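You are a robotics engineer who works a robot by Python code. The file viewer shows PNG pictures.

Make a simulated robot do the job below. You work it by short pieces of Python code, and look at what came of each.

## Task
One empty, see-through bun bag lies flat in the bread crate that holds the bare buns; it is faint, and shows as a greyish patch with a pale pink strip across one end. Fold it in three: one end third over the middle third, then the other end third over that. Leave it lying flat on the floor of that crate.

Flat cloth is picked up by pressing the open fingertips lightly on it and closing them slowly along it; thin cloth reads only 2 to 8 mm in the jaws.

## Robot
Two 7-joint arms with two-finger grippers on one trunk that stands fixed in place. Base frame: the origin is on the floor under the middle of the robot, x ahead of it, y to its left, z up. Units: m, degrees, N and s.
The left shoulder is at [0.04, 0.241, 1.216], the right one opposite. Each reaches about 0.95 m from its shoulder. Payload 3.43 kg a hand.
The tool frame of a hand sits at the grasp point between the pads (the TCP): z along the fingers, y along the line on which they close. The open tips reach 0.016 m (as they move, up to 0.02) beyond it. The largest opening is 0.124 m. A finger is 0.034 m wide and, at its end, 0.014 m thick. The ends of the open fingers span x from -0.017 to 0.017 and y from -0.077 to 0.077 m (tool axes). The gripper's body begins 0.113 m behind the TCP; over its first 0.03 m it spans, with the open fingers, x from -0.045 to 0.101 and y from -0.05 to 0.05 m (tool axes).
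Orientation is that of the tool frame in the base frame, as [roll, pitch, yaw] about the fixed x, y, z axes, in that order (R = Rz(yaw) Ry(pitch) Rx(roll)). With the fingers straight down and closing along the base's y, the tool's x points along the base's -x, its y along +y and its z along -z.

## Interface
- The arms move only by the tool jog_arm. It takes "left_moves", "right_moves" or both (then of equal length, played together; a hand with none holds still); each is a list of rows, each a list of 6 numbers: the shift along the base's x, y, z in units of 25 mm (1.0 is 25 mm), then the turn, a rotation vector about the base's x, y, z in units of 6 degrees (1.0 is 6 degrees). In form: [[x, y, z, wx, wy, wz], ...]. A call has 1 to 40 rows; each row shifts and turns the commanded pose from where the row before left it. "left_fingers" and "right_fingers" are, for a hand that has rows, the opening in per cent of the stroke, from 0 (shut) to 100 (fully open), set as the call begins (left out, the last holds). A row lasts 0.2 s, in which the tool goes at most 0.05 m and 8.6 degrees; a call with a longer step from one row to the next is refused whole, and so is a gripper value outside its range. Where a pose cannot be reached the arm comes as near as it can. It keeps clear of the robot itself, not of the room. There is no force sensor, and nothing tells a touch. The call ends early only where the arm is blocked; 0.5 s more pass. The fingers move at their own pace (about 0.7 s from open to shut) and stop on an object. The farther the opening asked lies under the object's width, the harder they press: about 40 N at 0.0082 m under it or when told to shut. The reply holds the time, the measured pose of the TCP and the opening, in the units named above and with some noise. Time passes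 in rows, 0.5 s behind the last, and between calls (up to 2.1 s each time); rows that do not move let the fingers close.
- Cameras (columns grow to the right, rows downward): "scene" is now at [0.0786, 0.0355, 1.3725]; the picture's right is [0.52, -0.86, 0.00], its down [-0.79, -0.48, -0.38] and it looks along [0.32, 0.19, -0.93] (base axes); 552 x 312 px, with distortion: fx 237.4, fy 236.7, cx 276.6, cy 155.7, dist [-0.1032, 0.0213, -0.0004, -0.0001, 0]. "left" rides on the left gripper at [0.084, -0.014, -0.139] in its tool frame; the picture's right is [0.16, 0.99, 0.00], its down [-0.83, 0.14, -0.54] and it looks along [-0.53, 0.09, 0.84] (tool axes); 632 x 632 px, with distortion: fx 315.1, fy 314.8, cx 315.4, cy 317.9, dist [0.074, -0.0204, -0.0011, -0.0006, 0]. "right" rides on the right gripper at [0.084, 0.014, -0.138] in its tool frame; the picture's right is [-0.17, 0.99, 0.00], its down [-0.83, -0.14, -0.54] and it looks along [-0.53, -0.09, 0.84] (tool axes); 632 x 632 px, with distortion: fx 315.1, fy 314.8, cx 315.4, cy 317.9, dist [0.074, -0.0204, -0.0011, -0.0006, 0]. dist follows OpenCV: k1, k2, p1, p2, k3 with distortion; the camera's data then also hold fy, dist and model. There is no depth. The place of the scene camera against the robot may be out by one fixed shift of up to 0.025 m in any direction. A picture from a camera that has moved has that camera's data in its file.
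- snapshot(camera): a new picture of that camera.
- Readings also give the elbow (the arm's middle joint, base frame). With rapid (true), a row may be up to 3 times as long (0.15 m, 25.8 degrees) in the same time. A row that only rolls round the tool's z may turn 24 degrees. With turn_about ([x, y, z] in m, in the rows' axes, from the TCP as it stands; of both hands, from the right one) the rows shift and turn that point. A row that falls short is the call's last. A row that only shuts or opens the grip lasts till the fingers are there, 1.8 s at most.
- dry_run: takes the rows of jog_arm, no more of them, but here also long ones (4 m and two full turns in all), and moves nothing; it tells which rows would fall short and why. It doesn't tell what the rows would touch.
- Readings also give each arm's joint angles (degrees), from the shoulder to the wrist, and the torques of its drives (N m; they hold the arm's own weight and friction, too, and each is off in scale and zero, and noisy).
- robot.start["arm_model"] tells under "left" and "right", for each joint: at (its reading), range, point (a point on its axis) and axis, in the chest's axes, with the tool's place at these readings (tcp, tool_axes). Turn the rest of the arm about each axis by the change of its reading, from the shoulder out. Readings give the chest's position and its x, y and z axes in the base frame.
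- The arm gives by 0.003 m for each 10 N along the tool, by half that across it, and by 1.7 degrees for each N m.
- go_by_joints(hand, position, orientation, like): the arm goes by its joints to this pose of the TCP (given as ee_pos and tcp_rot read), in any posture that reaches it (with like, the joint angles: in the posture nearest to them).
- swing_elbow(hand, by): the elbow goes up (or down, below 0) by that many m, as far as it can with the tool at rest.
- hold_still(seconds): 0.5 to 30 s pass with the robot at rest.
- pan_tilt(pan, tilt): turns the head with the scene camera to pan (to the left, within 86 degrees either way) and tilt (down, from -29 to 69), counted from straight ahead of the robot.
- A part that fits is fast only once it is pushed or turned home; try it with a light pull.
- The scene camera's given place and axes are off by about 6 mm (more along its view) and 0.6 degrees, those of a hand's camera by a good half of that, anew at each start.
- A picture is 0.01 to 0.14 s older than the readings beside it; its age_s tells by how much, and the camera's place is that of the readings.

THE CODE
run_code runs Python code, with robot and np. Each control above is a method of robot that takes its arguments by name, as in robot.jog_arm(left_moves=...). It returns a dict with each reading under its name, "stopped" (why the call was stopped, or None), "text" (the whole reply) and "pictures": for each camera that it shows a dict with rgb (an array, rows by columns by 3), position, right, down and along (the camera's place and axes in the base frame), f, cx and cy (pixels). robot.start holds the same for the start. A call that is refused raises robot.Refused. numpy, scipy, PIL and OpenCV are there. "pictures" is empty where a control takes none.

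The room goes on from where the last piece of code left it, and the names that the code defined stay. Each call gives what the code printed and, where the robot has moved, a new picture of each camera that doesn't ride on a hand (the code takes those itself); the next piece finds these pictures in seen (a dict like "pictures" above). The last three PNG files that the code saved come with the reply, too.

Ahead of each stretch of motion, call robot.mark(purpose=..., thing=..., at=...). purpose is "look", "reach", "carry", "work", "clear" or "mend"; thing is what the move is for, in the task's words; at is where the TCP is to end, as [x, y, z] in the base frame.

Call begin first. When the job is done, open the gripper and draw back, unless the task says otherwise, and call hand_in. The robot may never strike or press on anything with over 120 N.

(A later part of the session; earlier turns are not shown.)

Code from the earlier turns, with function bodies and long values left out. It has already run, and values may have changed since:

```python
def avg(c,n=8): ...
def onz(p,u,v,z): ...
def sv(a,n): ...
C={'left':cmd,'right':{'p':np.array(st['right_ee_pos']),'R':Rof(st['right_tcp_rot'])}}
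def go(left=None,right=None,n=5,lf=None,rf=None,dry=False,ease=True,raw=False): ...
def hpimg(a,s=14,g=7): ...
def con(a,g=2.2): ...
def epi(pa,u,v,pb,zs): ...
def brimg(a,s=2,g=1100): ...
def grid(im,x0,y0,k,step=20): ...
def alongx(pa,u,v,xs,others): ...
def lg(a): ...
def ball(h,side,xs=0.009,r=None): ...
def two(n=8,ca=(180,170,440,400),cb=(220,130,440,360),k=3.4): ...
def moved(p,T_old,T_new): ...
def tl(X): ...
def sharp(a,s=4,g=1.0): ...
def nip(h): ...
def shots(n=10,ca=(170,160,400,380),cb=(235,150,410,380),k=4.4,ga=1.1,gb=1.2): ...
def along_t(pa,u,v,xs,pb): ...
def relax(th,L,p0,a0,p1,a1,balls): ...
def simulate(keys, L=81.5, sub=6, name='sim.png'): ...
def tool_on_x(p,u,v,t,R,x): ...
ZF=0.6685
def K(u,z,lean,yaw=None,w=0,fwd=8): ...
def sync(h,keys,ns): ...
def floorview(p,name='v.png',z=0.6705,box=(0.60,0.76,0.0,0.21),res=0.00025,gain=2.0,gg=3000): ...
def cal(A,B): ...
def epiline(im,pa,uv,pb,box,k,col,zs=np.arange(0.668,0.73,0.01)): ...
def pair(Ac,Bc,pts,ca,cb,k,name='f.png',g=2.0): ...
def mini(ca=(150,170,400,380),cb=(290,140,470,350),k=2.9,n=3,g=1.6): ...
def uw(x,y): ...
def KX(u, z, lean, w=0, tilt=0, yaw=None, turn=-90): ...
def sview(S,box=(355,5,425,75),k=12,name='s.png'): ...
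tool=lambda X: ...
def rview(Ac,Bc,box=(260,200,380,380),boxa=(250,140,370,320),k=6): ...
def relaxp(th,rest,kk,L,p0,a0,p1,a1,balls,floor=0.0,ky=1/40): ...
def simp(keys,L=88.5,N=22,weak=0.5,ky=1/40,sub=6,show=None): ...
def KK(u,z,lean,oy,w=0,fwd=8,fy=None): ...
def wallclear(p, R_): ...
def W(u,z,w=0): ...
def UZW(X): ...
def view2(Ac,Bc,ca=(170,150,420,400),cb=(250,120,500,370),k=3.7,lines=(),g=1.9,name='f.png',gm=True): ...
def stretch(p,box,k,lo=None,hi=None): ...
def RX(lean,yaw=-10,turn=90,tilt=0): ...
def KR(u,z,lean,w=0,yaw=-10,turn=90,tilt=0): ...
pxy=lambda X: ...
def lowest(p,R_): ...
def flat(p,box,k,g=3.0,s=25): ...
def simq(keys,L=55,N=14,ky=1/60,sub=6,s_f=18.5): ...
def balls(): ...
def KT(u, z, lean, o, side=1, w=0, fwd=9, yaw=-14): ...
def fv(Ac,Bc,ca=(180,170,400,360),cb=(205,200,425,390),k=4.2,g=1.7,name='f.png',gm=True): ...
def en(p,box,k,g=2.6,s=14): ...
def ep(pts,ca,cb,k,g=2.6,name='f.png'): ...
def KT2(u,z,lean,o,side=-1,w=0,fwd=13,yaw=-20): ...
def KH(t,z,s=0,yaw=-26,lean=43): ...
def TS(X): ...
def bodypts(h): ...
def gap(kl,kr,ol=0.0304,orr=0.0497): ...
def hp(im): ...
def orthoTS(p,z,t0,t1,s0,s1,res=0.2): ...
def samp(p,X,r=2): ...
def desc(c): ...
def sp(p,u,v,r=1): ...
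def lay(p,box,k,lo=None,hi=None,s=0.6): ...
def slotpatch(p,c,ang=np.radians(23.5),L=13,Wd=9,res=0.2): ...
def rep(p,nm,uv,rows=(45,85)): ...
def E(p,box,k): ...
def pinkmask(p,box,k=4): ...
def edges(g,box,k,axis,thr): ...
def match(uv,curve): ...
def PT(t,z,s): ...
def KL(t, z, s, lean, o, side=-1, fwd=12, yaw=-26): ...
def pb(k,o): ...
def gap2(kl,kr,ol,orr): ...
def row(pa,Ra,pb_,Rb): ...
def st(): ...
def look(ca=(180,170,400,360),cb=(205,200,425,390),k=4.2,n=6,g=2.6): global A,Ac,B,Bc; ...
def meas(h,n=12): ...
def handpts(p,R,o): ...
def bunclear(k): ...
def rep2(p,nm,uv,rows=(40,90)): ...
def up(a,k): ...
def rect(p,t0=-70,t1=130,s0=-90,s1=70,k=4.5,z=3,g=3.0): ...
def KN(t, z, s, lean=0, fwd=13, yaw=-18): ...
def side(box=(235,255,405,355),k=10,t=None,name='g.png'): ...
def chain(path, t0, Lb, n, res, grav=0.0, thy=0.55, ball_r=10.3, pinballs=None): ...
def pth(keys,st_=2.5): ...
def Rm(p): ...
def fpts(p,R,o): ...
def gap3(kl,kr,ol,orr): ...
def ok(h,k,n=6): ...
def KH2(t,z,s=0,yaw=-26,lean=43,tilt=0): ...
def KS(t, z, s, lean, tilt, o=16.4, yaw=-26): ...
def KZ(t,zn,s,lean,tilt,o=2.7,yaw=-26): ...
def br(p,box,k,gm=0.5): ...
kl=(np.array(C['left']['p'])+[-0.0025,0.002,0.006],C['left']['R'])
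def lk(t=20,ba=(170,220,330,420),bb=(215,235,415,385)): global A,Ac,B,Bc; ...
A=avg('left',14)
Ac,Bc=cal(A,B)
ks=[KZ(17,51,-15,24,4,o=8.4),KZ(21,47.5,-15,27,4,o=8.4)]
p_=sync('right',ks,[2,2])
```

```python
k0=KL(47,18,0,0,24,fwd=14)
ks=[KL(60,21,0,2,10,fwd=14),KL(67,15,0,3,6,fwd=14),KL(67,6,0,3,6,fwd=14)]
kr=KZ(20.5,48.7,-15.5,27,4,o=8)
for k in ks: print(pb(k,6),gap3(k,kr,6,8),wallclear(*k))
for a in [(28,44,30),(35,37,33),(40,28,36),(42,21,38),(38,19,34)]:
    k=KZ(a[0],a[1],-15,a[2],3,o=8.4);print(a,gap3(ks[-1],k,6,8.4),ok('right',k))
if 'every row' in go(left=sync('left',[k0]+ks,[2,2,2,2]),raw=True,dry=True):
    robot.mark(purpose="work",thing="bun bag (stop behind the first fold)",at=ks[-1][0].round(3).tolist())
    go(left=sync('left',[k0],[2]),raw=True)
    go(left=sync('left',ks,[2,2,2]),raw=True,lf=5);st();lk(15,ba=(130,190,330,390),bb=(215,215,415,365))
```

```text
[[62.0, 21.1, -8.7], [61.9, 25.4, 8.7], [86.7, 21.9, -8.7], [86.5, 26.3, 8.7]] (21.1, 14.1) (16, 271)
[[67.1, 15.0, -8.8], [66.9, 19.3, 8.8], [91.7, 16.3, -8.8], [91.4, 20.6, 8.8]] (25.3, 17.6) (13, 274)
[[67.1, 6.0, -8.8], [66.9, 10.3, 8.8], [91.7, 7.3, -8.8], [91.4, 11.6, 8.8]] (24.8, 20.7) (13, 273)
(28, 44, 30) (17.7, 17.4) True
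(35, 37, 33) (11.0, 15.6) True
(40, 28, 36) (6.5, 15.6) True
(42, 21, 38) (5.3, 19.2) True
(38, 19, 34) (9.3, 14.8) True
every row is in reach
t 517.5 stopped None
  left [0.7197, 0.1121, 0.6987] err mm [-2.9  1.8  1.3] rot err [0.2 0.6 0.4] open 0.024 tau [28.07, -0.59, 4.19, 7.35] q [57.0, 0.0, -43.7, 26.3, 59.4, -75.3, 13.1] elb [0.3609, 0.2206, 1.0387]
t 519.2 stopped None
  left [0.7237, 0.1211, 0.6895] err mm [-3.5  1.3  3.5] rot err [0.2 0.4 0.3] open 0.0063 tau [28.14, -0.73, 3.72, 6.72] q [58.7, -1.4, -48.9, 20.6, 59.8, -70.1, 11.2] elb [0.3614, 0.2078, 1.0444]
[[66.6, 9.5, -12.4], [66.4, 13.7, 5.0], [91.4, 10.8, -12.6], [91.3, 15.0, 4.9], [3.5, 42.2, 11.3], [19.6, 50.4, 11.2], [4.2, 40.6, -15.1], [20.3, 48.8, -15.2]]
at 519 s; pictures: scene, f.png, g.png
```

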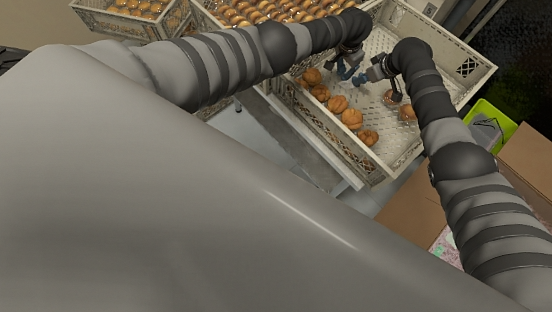

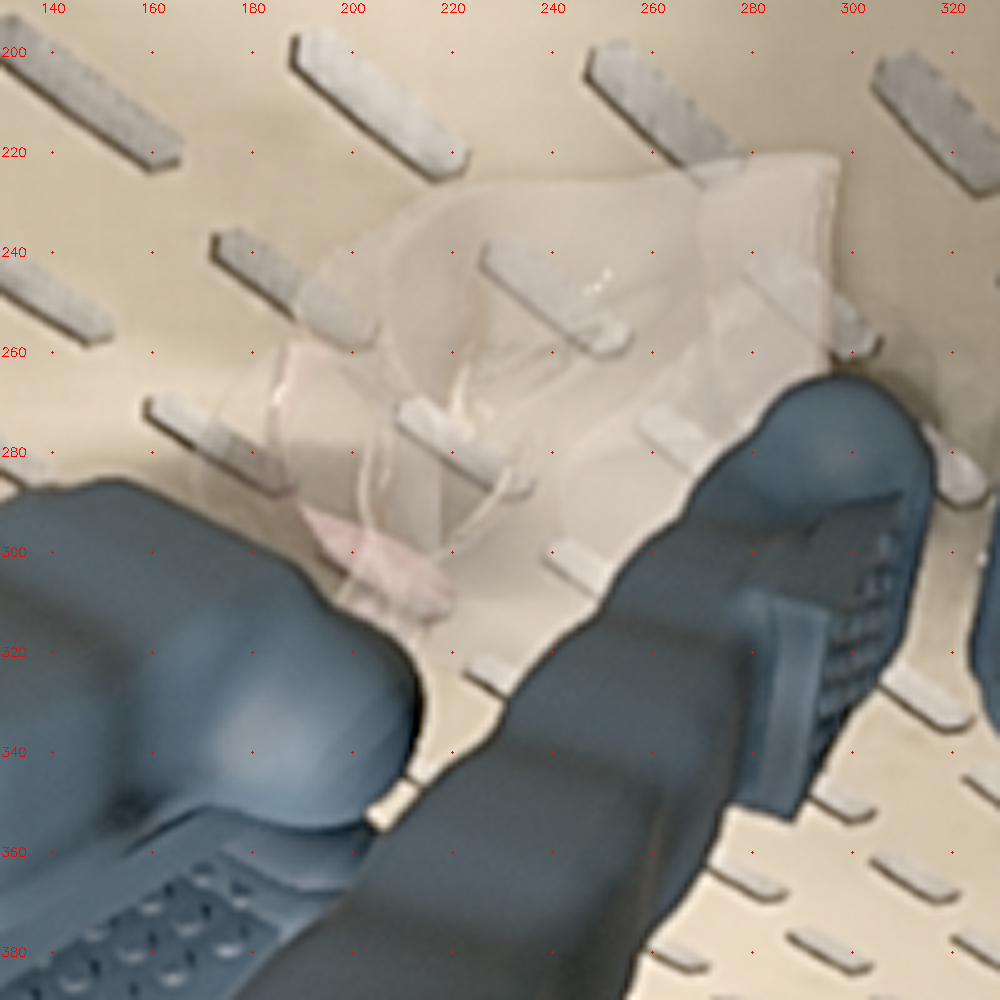

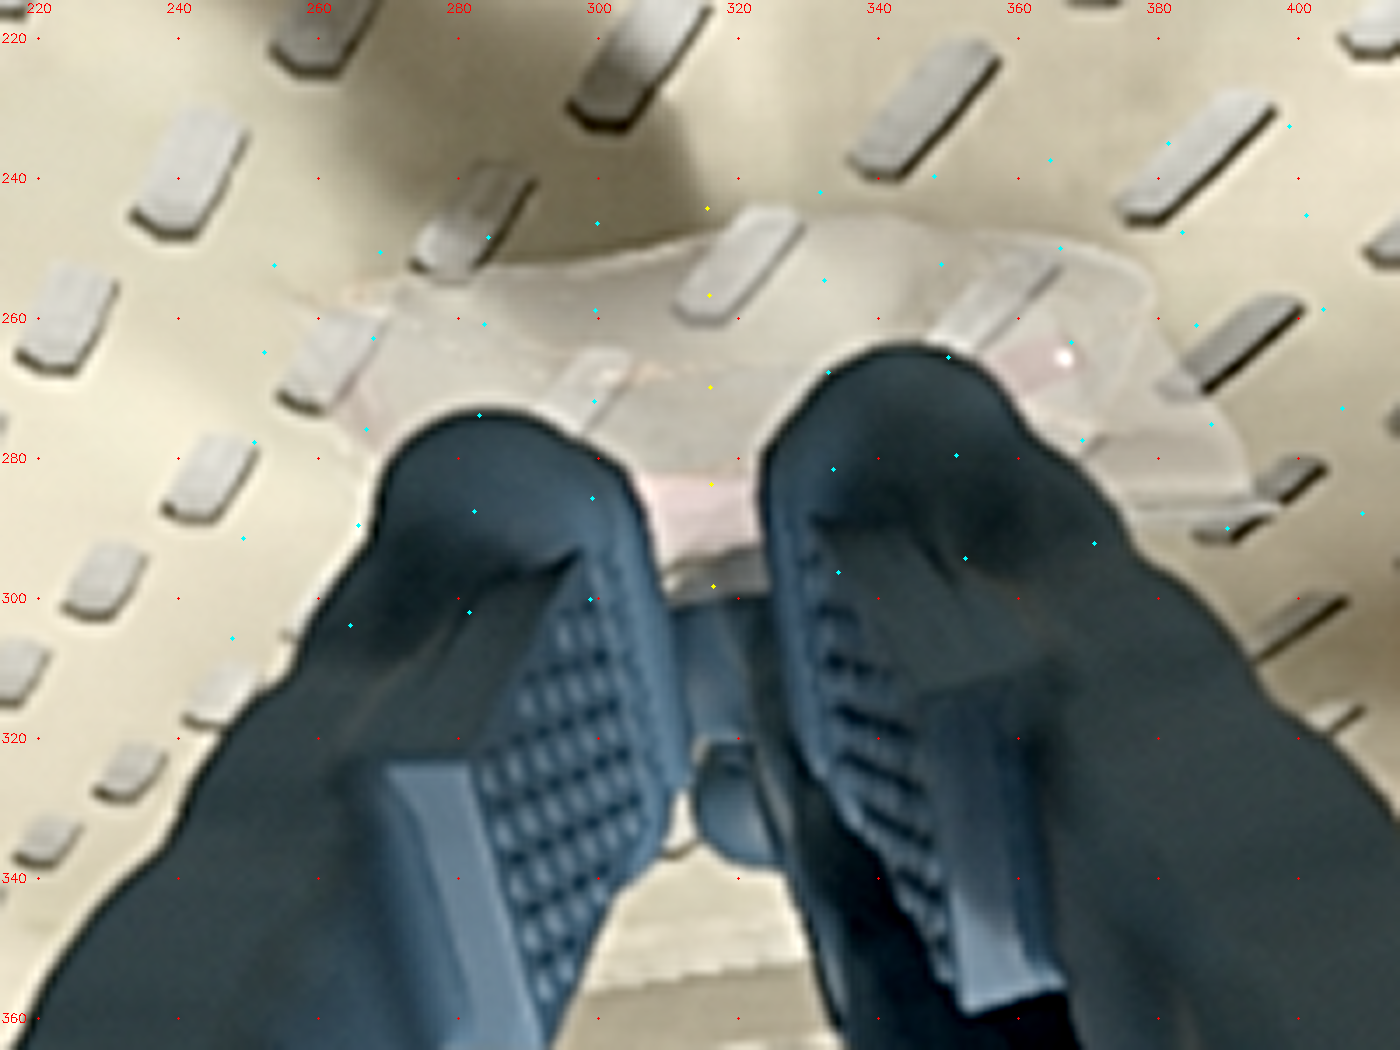

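```python
sv(rect(Ac,-30,100,-70,60,7,3,g=5),'h.png');print(TS(np.array(Ac['position'])))
```

```text
[  57.7  132.5 -117.8]
at 519 s; pictures: h.png
```

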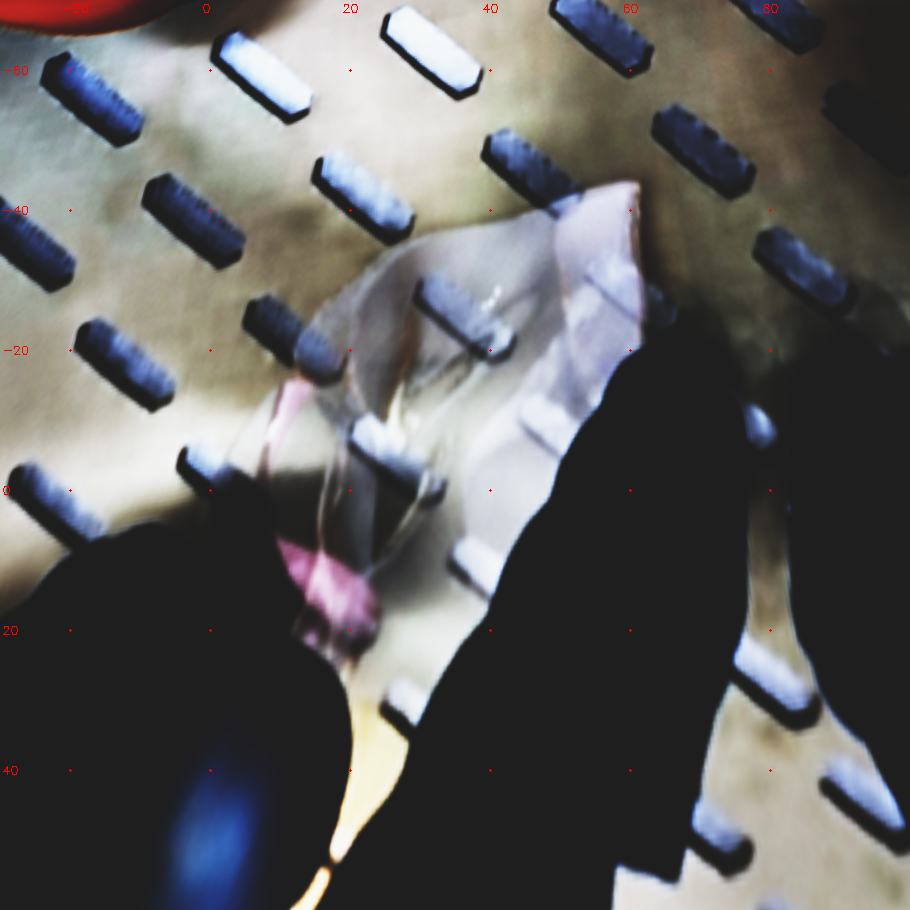

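```python
kL=[KL(62,5.5,0,3,6,fwd=14),KL(57,5.5,0,3,6,fwd=14),KL(57,5.5,0,3,6,fwd=14)]
kR=[KZ(22,46.5,-15,29,4,o=8.4),KZ(24,44,-15,31,3,o=8.4),KZ(30,38,-15,34,3,o=8.4)]
for a,b in zip(kL,kR): print(gap3(a,b,6,8.4),wallclear(*a))
pl,pr=sync('left',kL,[2,2,3]),sync('right',kR,[2,2,3])
if 'every row' in go(left=pl,right=pr,raw=True,dry=True):
    robot.mark(purpose="work",thing="bun bag, pink end third",at=kR[-1][0].round(3).tolist())
    go(left=pl,right=pr,raw=True);st();lk(15,ba=(150,190,330,390),bb=(215,215,415,365));sv(rect(Ac,-30,100,-70,60,7,3,g=5),'h.png')
```

```text
(18.5, 18.1) (18, 268)
(11.7, 14.1) (23, 263)
(6.1, 13.0) (23, 263)
every row is in reach
t 521.1 stopped None
  left [0.7205, 0.1115, 0.6863] err mm [-2.3  0.7  0.8] rot err [0.2 0.4 0.3] open 0.0063 tau [27.87, -0.67, 4.23, 7.2] q [57.6, -1.0, -49.1, 23.7, 59.2, -71.6, 13.8] elb [0.3599, 0.2077, 1.037]
  right [0.6995, 0.065, 0.7107] err mm [-0.8  0.7  1.2] rot err [ 0.2 -0.  -0. ] open 0.0079 tau [22.98, -4.99, 3.32, 7.03] q [50.3, -5.6, -40.9, 33.4, 66.4, -60.2, -30.0] elb [0.3352, -0.1855, 1.0014]
[[56.5, 6.3, -11.1], [56.4, 10.5, 6.4], [81.4, 7.6, -11.3], [81.3, 11.8, 6.2], [14.6, 30.3, 10.7], [29.6, 40.4, 10.7], [15.4, 29.2, -15.9], [30.3, 39.3, -15.7]]
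at 521 s; pictures: scene, f.png, g.png, h.png
```

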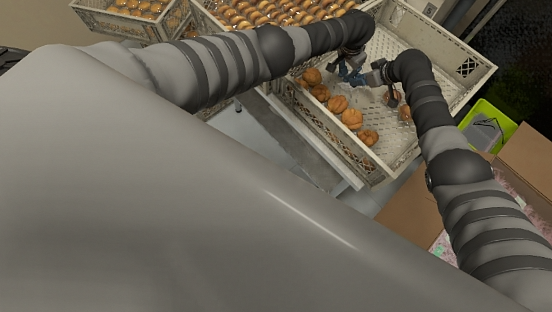

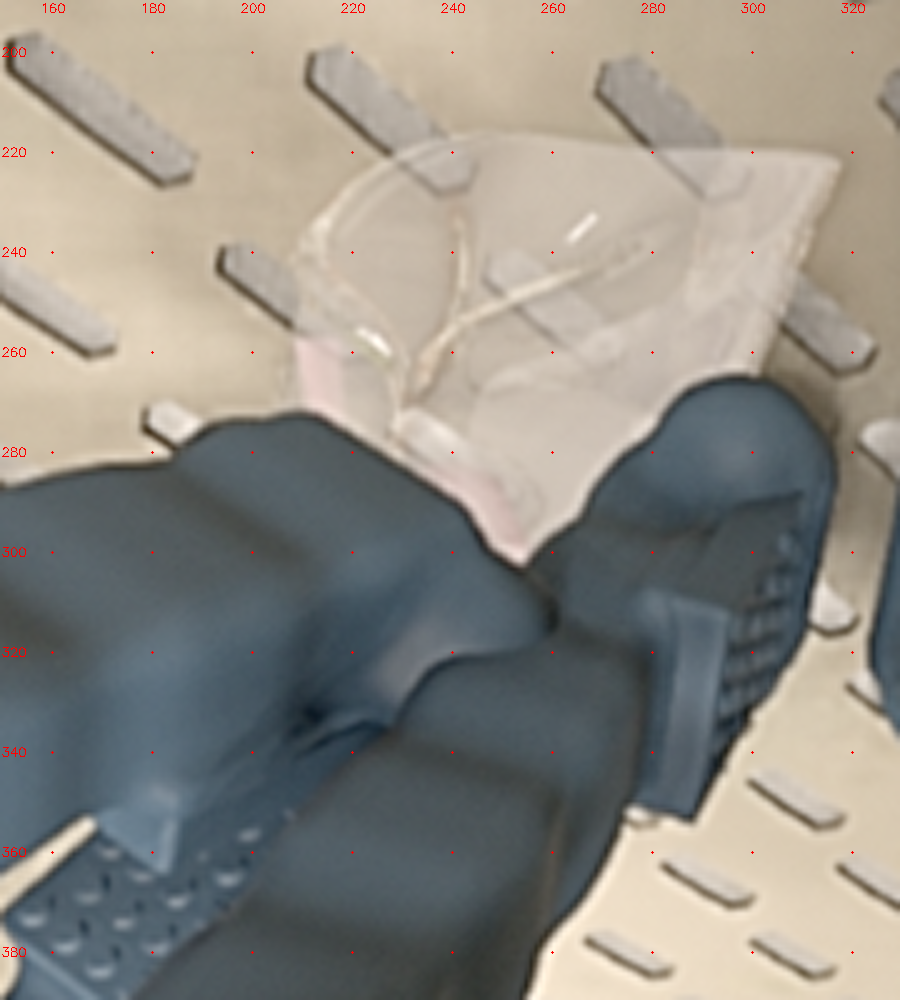

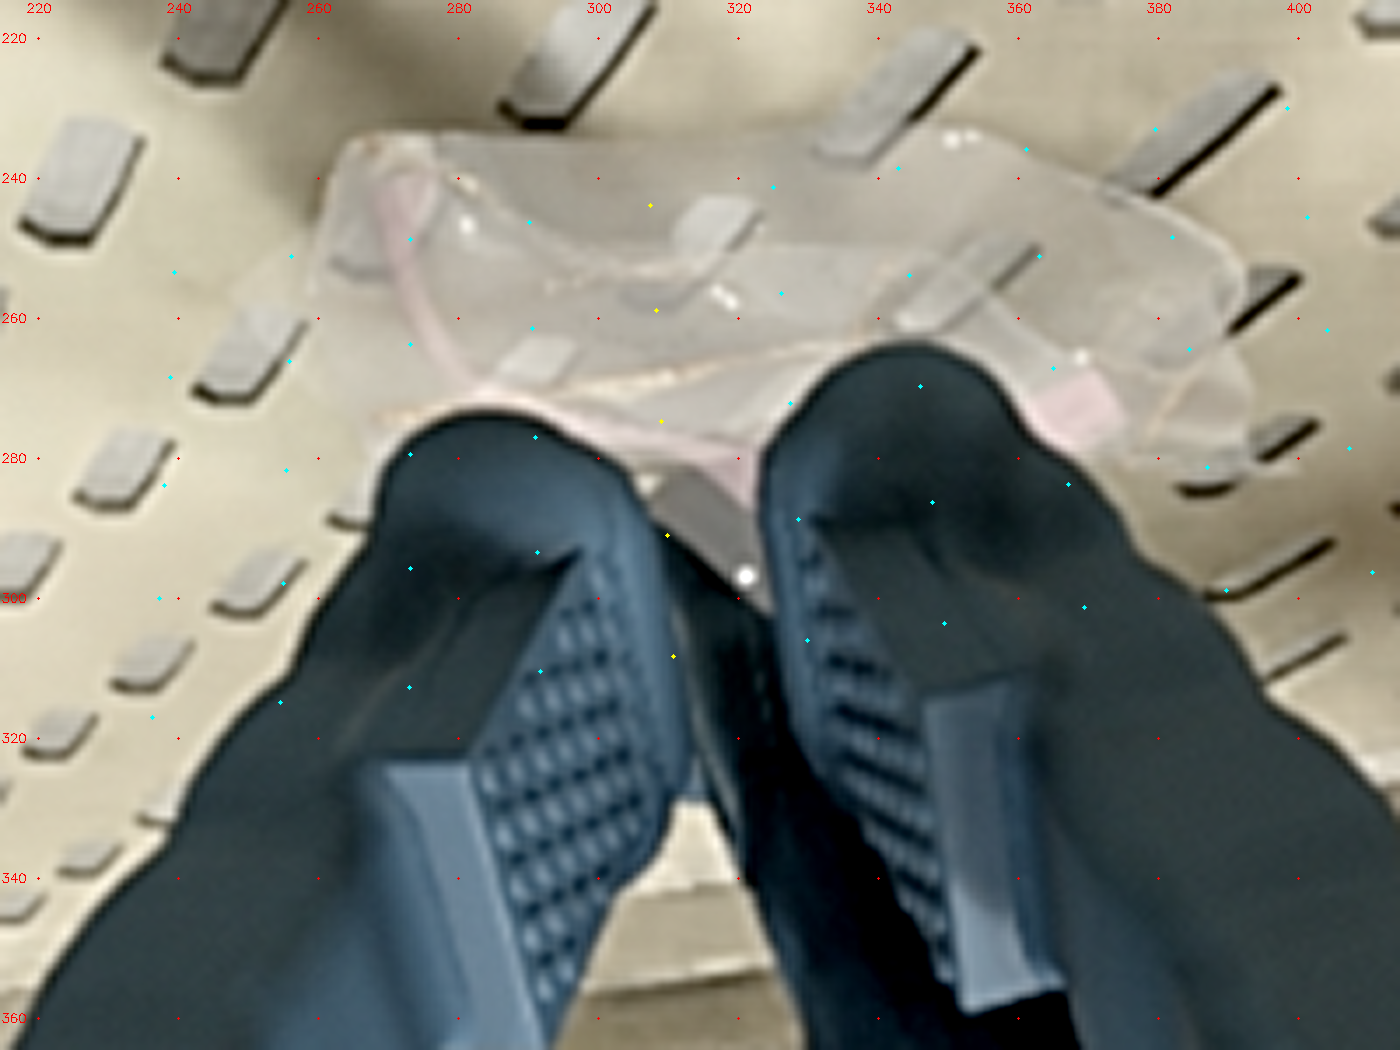

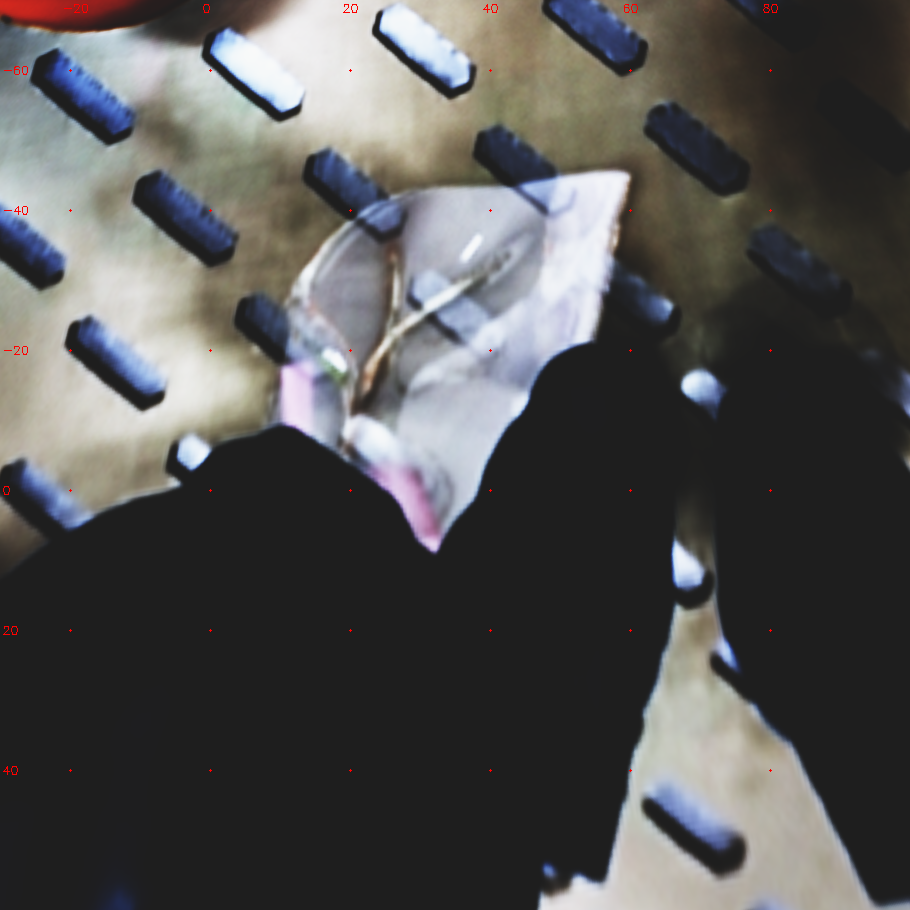

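```python
B=avg('right',16);Ac,Bc=cal(A,B);B1=Bc
sv(en(Bc,(235,215,405,315),10,4),'f.png');sv(br(Bc,(235,215,335,305),12,1.2),'g.png')
for uv in [(272,238),(270,250),(276,263),(284,270),(300,275),(262,236),(250,258),(256,268),(268,275)]:
    print(uv,[TS(onz(Bc,*uv,ZF+z/1000)).tolist() for z in (3,12,22)])
```

```text
(272, 238) [[1.9, 3.0, 16.6], [-9.4, 12.0, 13.0], [-21.9, 22.0, 9.2]]
(270, 250) [[11.8, 3.0, 20.8], [-0.4, 12.0, 16.9], [-13.8, 22.0, 12.6]]
(276, 263) [[25.0, 3.0, 21.3], [11.8, 12.0, 17.3], [-2.9, 22.0, 13.1]]
(284, 270) [[33.6, 3.0, 18.7], [19.7, 12.0, 15.0], [4.2, 22.0, 11.0]]
(300, 275) [[41.9, 3.0, 10.3], [27.2, 12.0, 7.4], [10.9, 22.0, 4.1]]
(262, 236) [[-0.8, 3.0, 21.0], [-11.9, 12.0, 17.2], [-24.1, 22.0, 12.9]]
(250, 258) [[16.6, 3.0, 34.2], [4.1, 12.0, 29.2], [-9.9, 22.0, 23.7]]
(256, 268) [[27.4, 3.0, 34.5], [13.9, 12.0, 29.4], [-0.9, 22.0, 23.9]]
(268, 275) [[36.8, 3.0, 30.0], [22.7, 12.0, 25.3], [6.9, 22.0, 20.2]]
at 521 s; pictures: f.png, g.png
```

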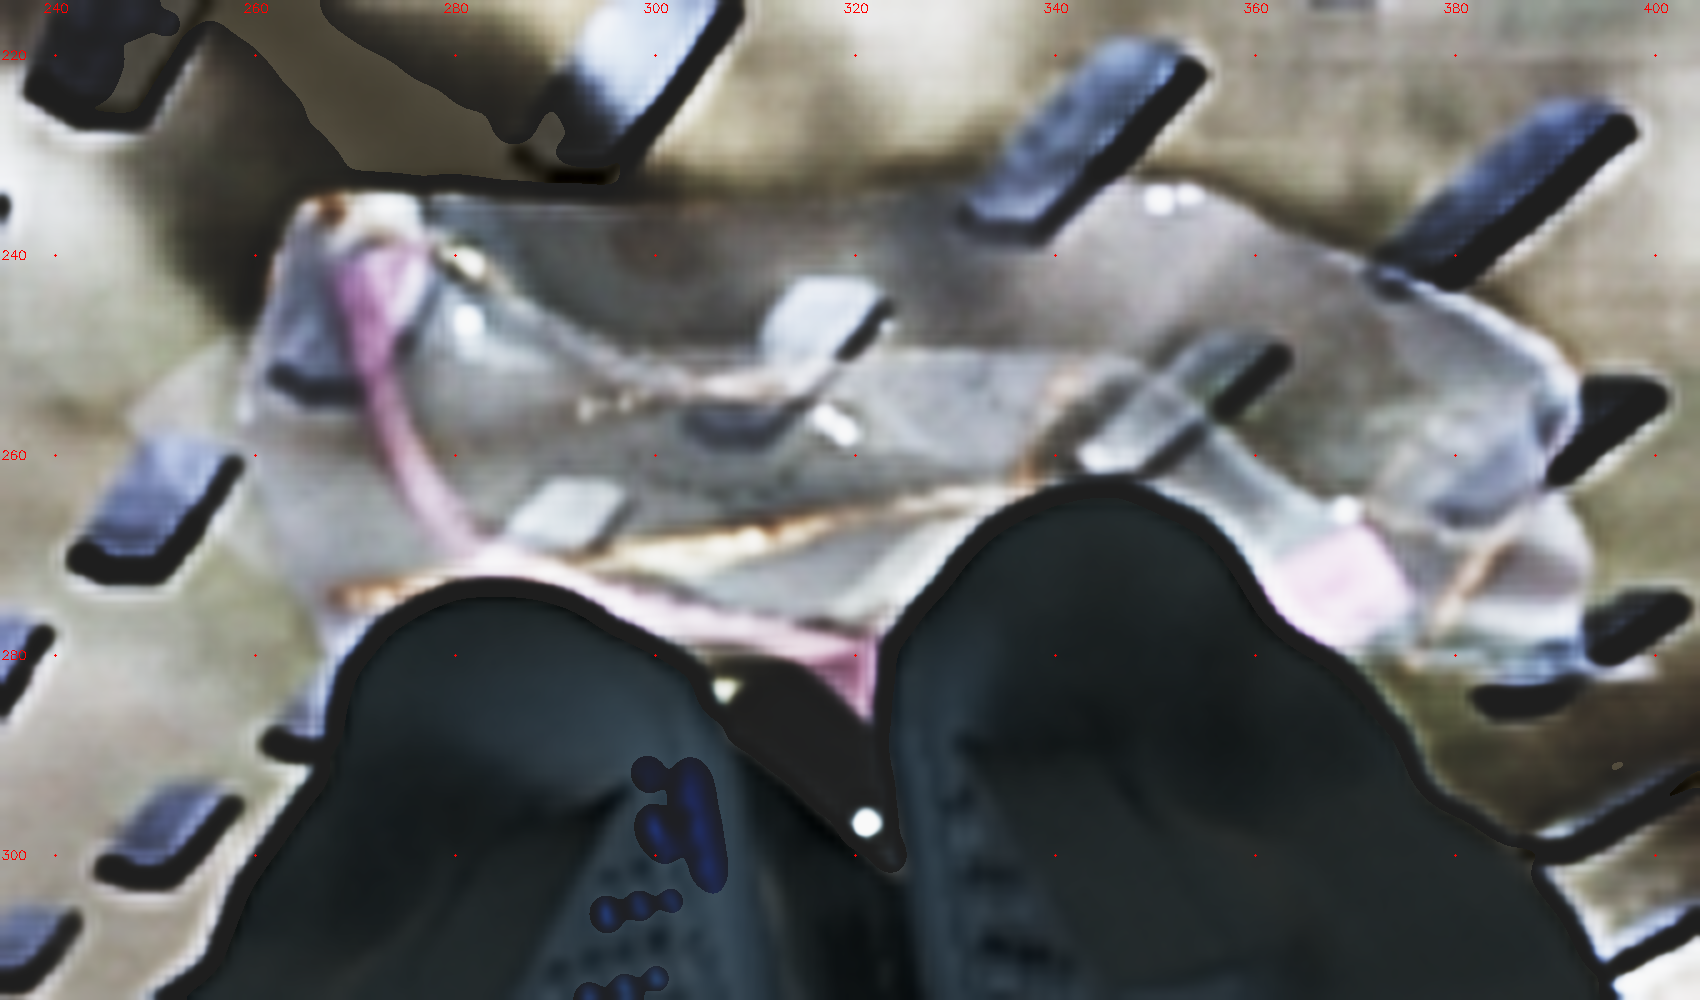

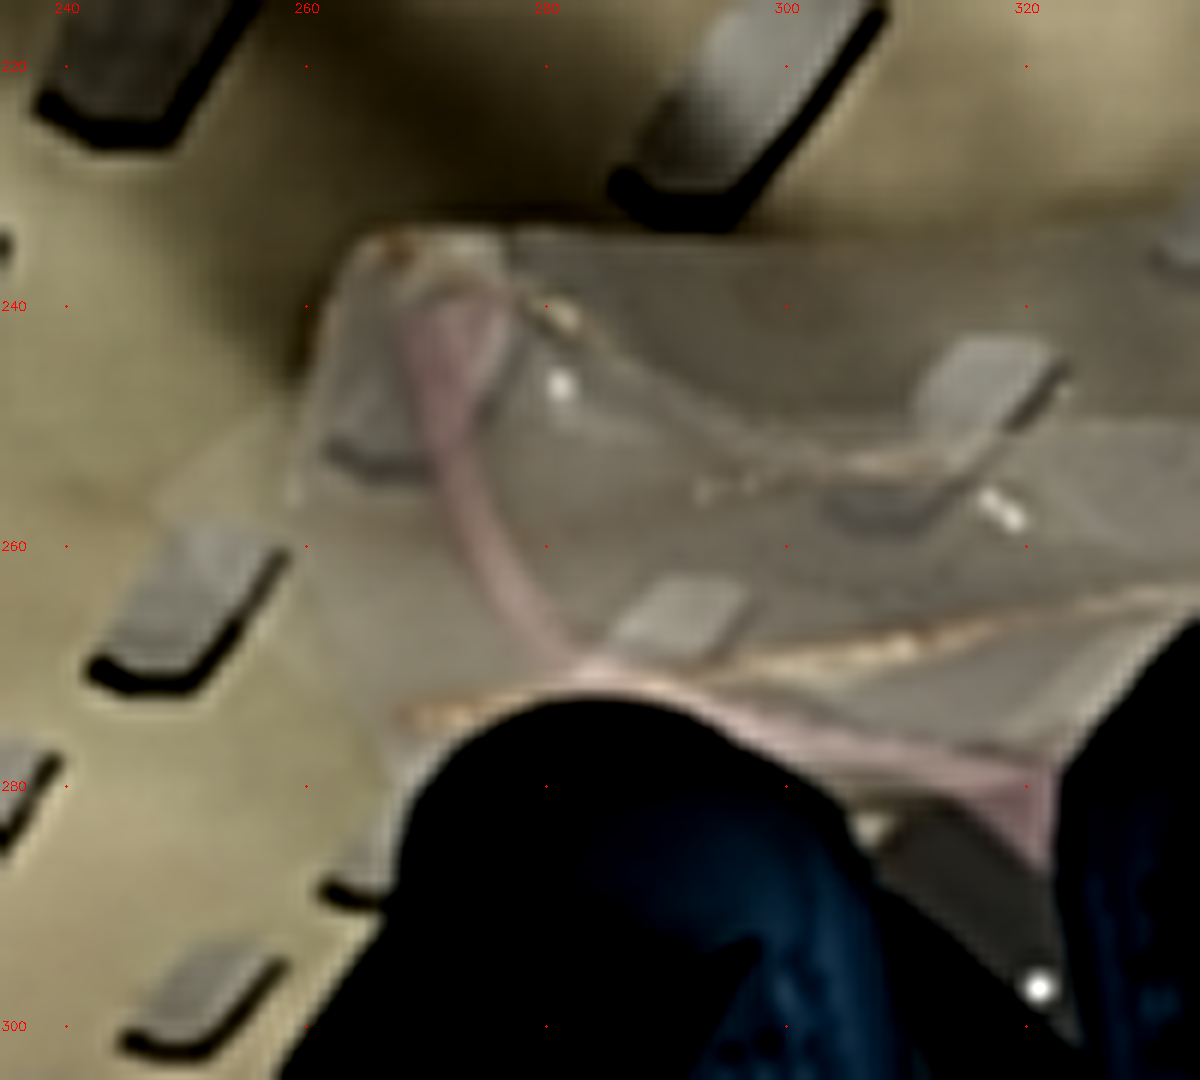

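```python
ks=[KZ(27,50,-15,34,3,o=8.4),KZ(8,58,-18,35,2,o=14),KZ(-22,44,-28,36,0,o=30)]
kl=(np.array(C['left']['p'])+[-0.0023,0.0007,0.0008],C['left']['R'])
for k in ks: print(pb(k,30),gap3(kl,k,6,30),bunclear(k))
robot.mark(purpose="reach",thing="bun bag, pink end third (corners)",at=ks[-1][0].round(3).tolist())
go(right=sync('right',ks[:1],[2]),raw=True)
go(right=sync('right',ks[1:],[2,3]),raw=True,rf=24);st()
A=avg('left',12);B=avg('right',12);Ac,Bc=cal(A,B)
sv(np.hstack([en(Ac,(150,190,330,370),5,4),en(Bc,(225,205,405,385),5,4)]),'f.png');side(box=(215,235,415,385),k=7,t=5,name='g.png');sv(rect(Ac,-30,100,-70,60,7,3,g=5),'h.png')
```

```text
[[11.0, 41.6, 22.7], [25.9, 51.7, 22.7], [12.4, 39.5, -25.7], [27.3, 49.5, -25.7]] (8.0, 17.5) [72, 74]
[[-7.6, 48.8, 22.6], [7.2, 59.2, 22.6], [-6.6, 47.5, -26.0], [8.2, 57.8, -26.0]] (26.4, 31.4) [82, 72]
[[-36.5, 33.4, 20.6], [-22.0, 44.0, 20.6], [-36.5, 33.4, -28.0], [-22.0, 44.0, -28.0]] (57.2, 62.8) [72, 54]
t 522.0 stopped None
  right [0.6997, 0.0619, 0.7223] err mm [0.7 0.3 0.8] rot err [ 0.2 -0.  -0. ] open 0.0079 tau [22.75, -3.68, 3.04, 7.67] q [49.7, -4.3, -41.0, 37.6, 66.2, -62.8, -26.8] elb [0.3348, -0.1912, 0.9976]
t 523.5 stopped None
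  right [0.6766, 0.0194, 0.7166] err mm [0.5 0.8 2.1] rot err [ 0.3 -0.3 -0.2] open 0.0297 tau [21.86, -2.23, 3.87, 7.58] q [43.4, 3.4, -38.6, 50.0, 71.5, -68.3, -27.3] elb [0.3083, -0.2438, 0.9679]
[[56.6, 6.2, -11.2], [56.4, 10.4, 6.3], [81.5, 7.5, -11.3], [81.4, 11.7, 6.2], [-35.6, 35.6, 20.6], [-21.1, 46.3, 20.5], [-35.4, 35.4, -27.7], [-20.9, 46.1, -27.7]]
at 524 s; pictures: scene, f.png, g.png, h.png
```

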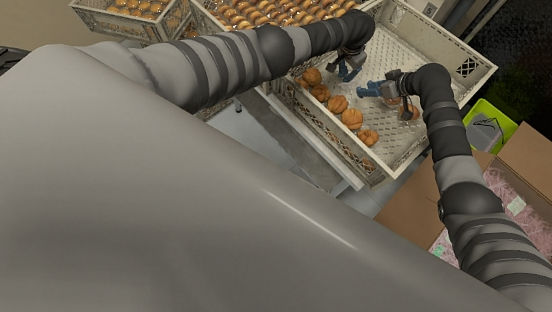

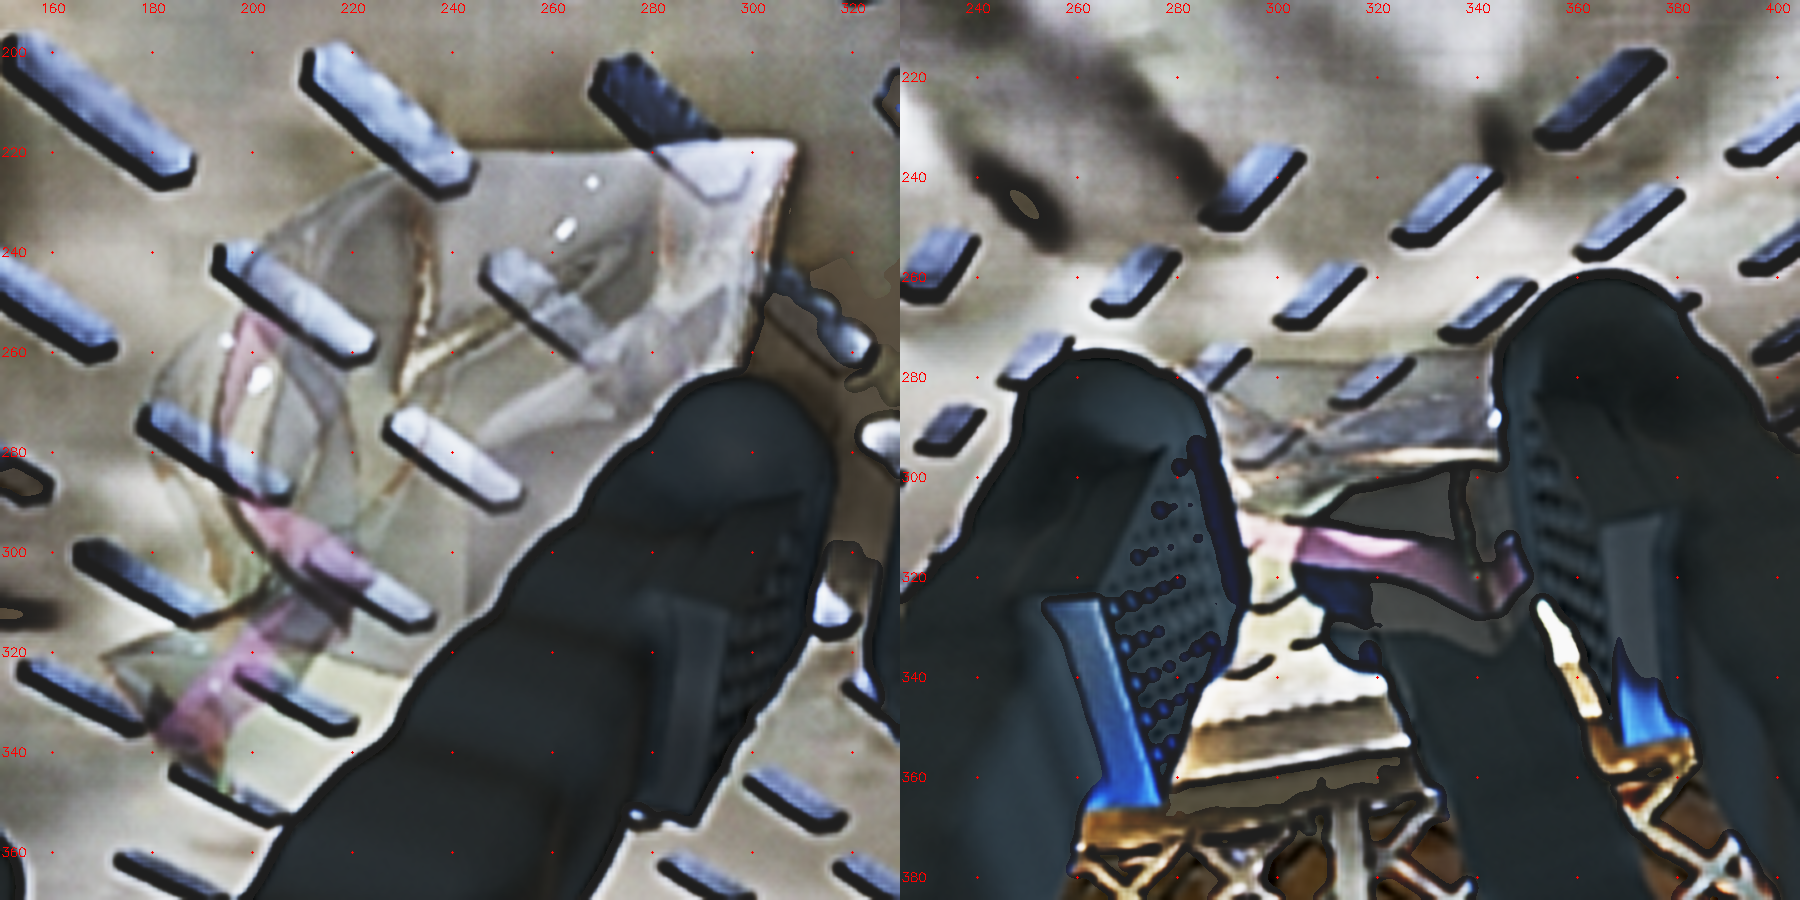

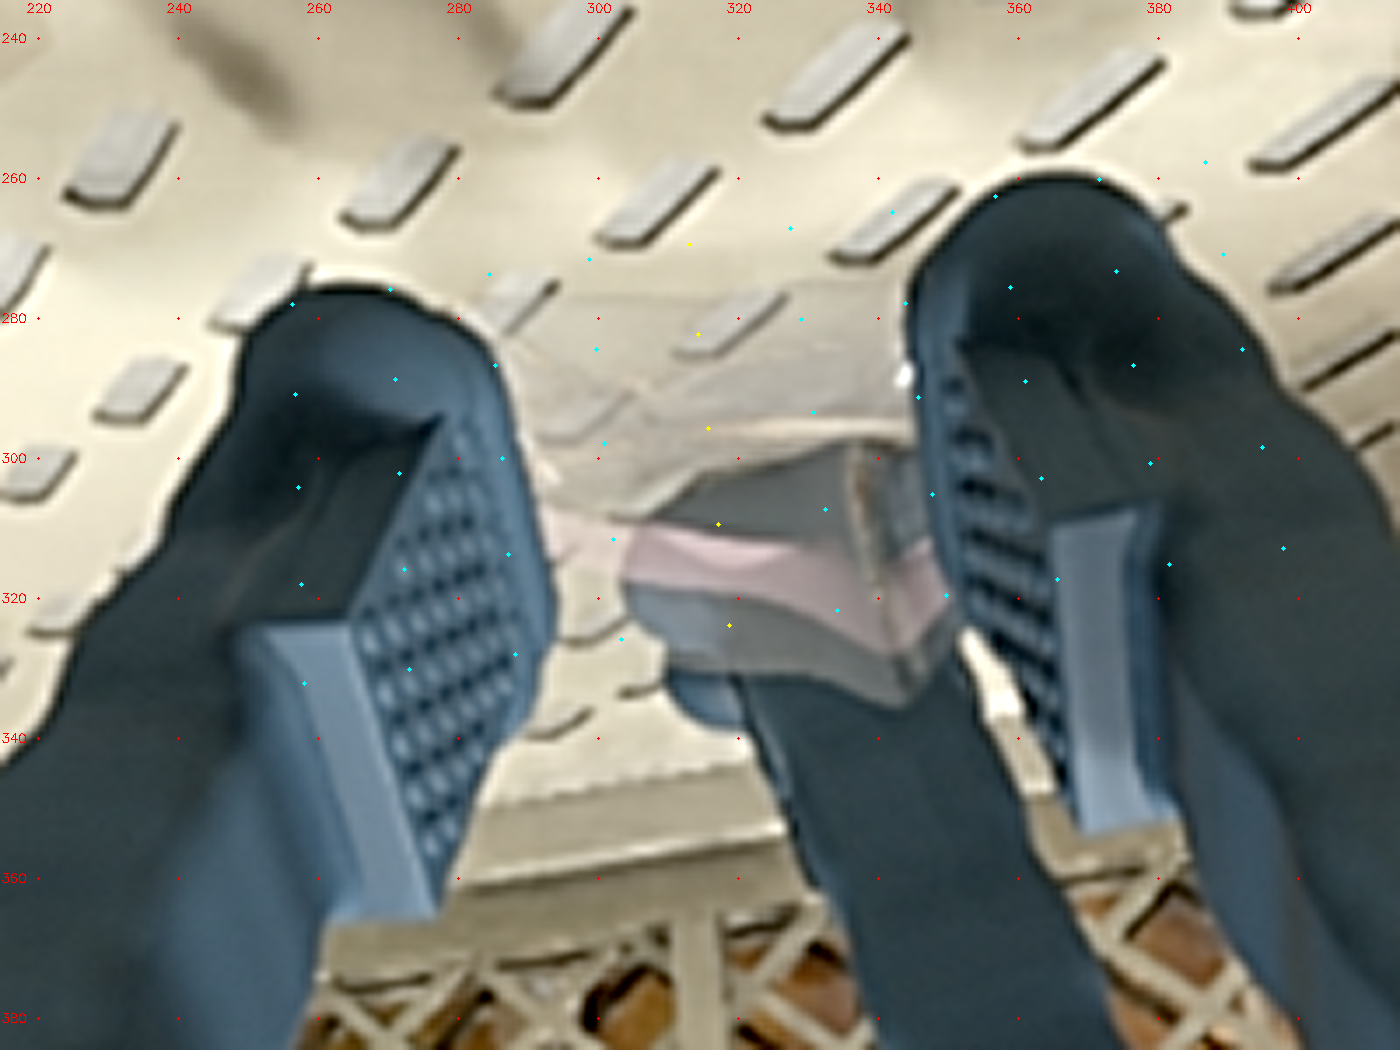

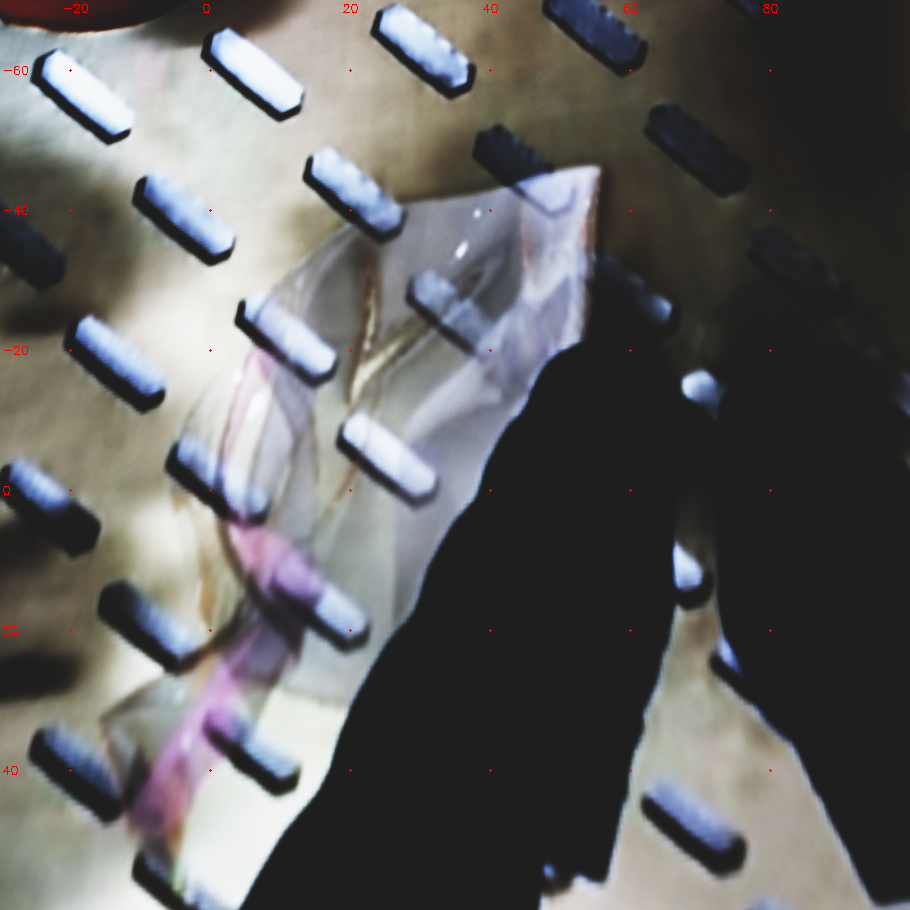

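```python
ks=[KZ(-24,26,-27,34,0,o=27),KZ(-18,19,-27,33,0,o=27),KZ(-4,20,-27,34,0,o=27),KZ(8,25,-27,35,0,o=27)]
for k in ks: print(pb(k,27),gap3(kl,k,6,27),bunclear(k))
p_=sync('right',ks,[2,2,3,3])
if 'every row' in go(right=p_,raw=True,dry=True):
    robot.mark(purpose="work",thing="bun bag, pink end third",at=ks[-1][0].round(3).tolist())
    go(right=p_,raw=True,rf=21.8);st()
    def lk2(t=15,ba=(150,190,330,370),bb=(225,205,405,385)):
        global A,B,Ac,Bc
        A=avg('left',10);B=avg('right',10);Ac,Bc=cal(A,B)
        sv(np.hstack([br(Ac,ba,5,0.7),br(Bc,bb,5,0.7)]),'f.png');side(box=(215,235,415,385),k=7,t=t,name='g.png');sv(rect(Ac,-30,100,-70,60,7,3,g=4),'h.png')
    lk2()
```

```text
[[-38.9, 15.9, 18.6], [-24.0, 26.0, 18.6], [-39.0, 15.9, -27.0], [-24.0, 26.0, -27.0]] (60.2, 66.2) [59, 45]
[[-33.1, 9.2, 18.6], [-18.0, 19.0, 18.7], [-33.1, 9.2, -27.0], [-18.0, 19.0, -26.9]] (54.6, 58.5) [52, 42]
[[-18.9, 9.9, 18.6], [-4.0, 20.0, 18.6], [-18.9, 9.9, -27.0], [-4.0, 20.0, -27.0]] (40.5, 46.8) [47, 42]
[[-6.8, 14.7, 18.6], [8.1, 25.0, 18.6], [-6.8, 14.7, -27.0], [8.0, 25.0, -26.9]] (28.3, 36.6) [48, 46]
every row is in reach
t 526.0 stopped None
  right [0.6877, 0.0464, 0.6979] err mm [-1.1  0.6  2.2] rot err [ 0.4 -0.   0.1] open 0.0264 tau [23.97, -4.03, 3.01, 7.43] q [48.5, -3.5, -38.3, 34.1, 70.9, -62.4, -35.1] elb [0.3289, -0.1952, 0.9923]
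[[56.5, 6.3, -11.1], [56.4, 10.5, 6.4], [81.4, 7.6, -11.3], [81.3, 11.8, 6.2], [-6.5, 16.8, 17.0], [8.1, 27.2, 17.0], [-6.7, 16.9, -28.0], [8.1, 27.3, -28.0]]
at 526 s; pictures: scene, f.png, g.png, h.png
```

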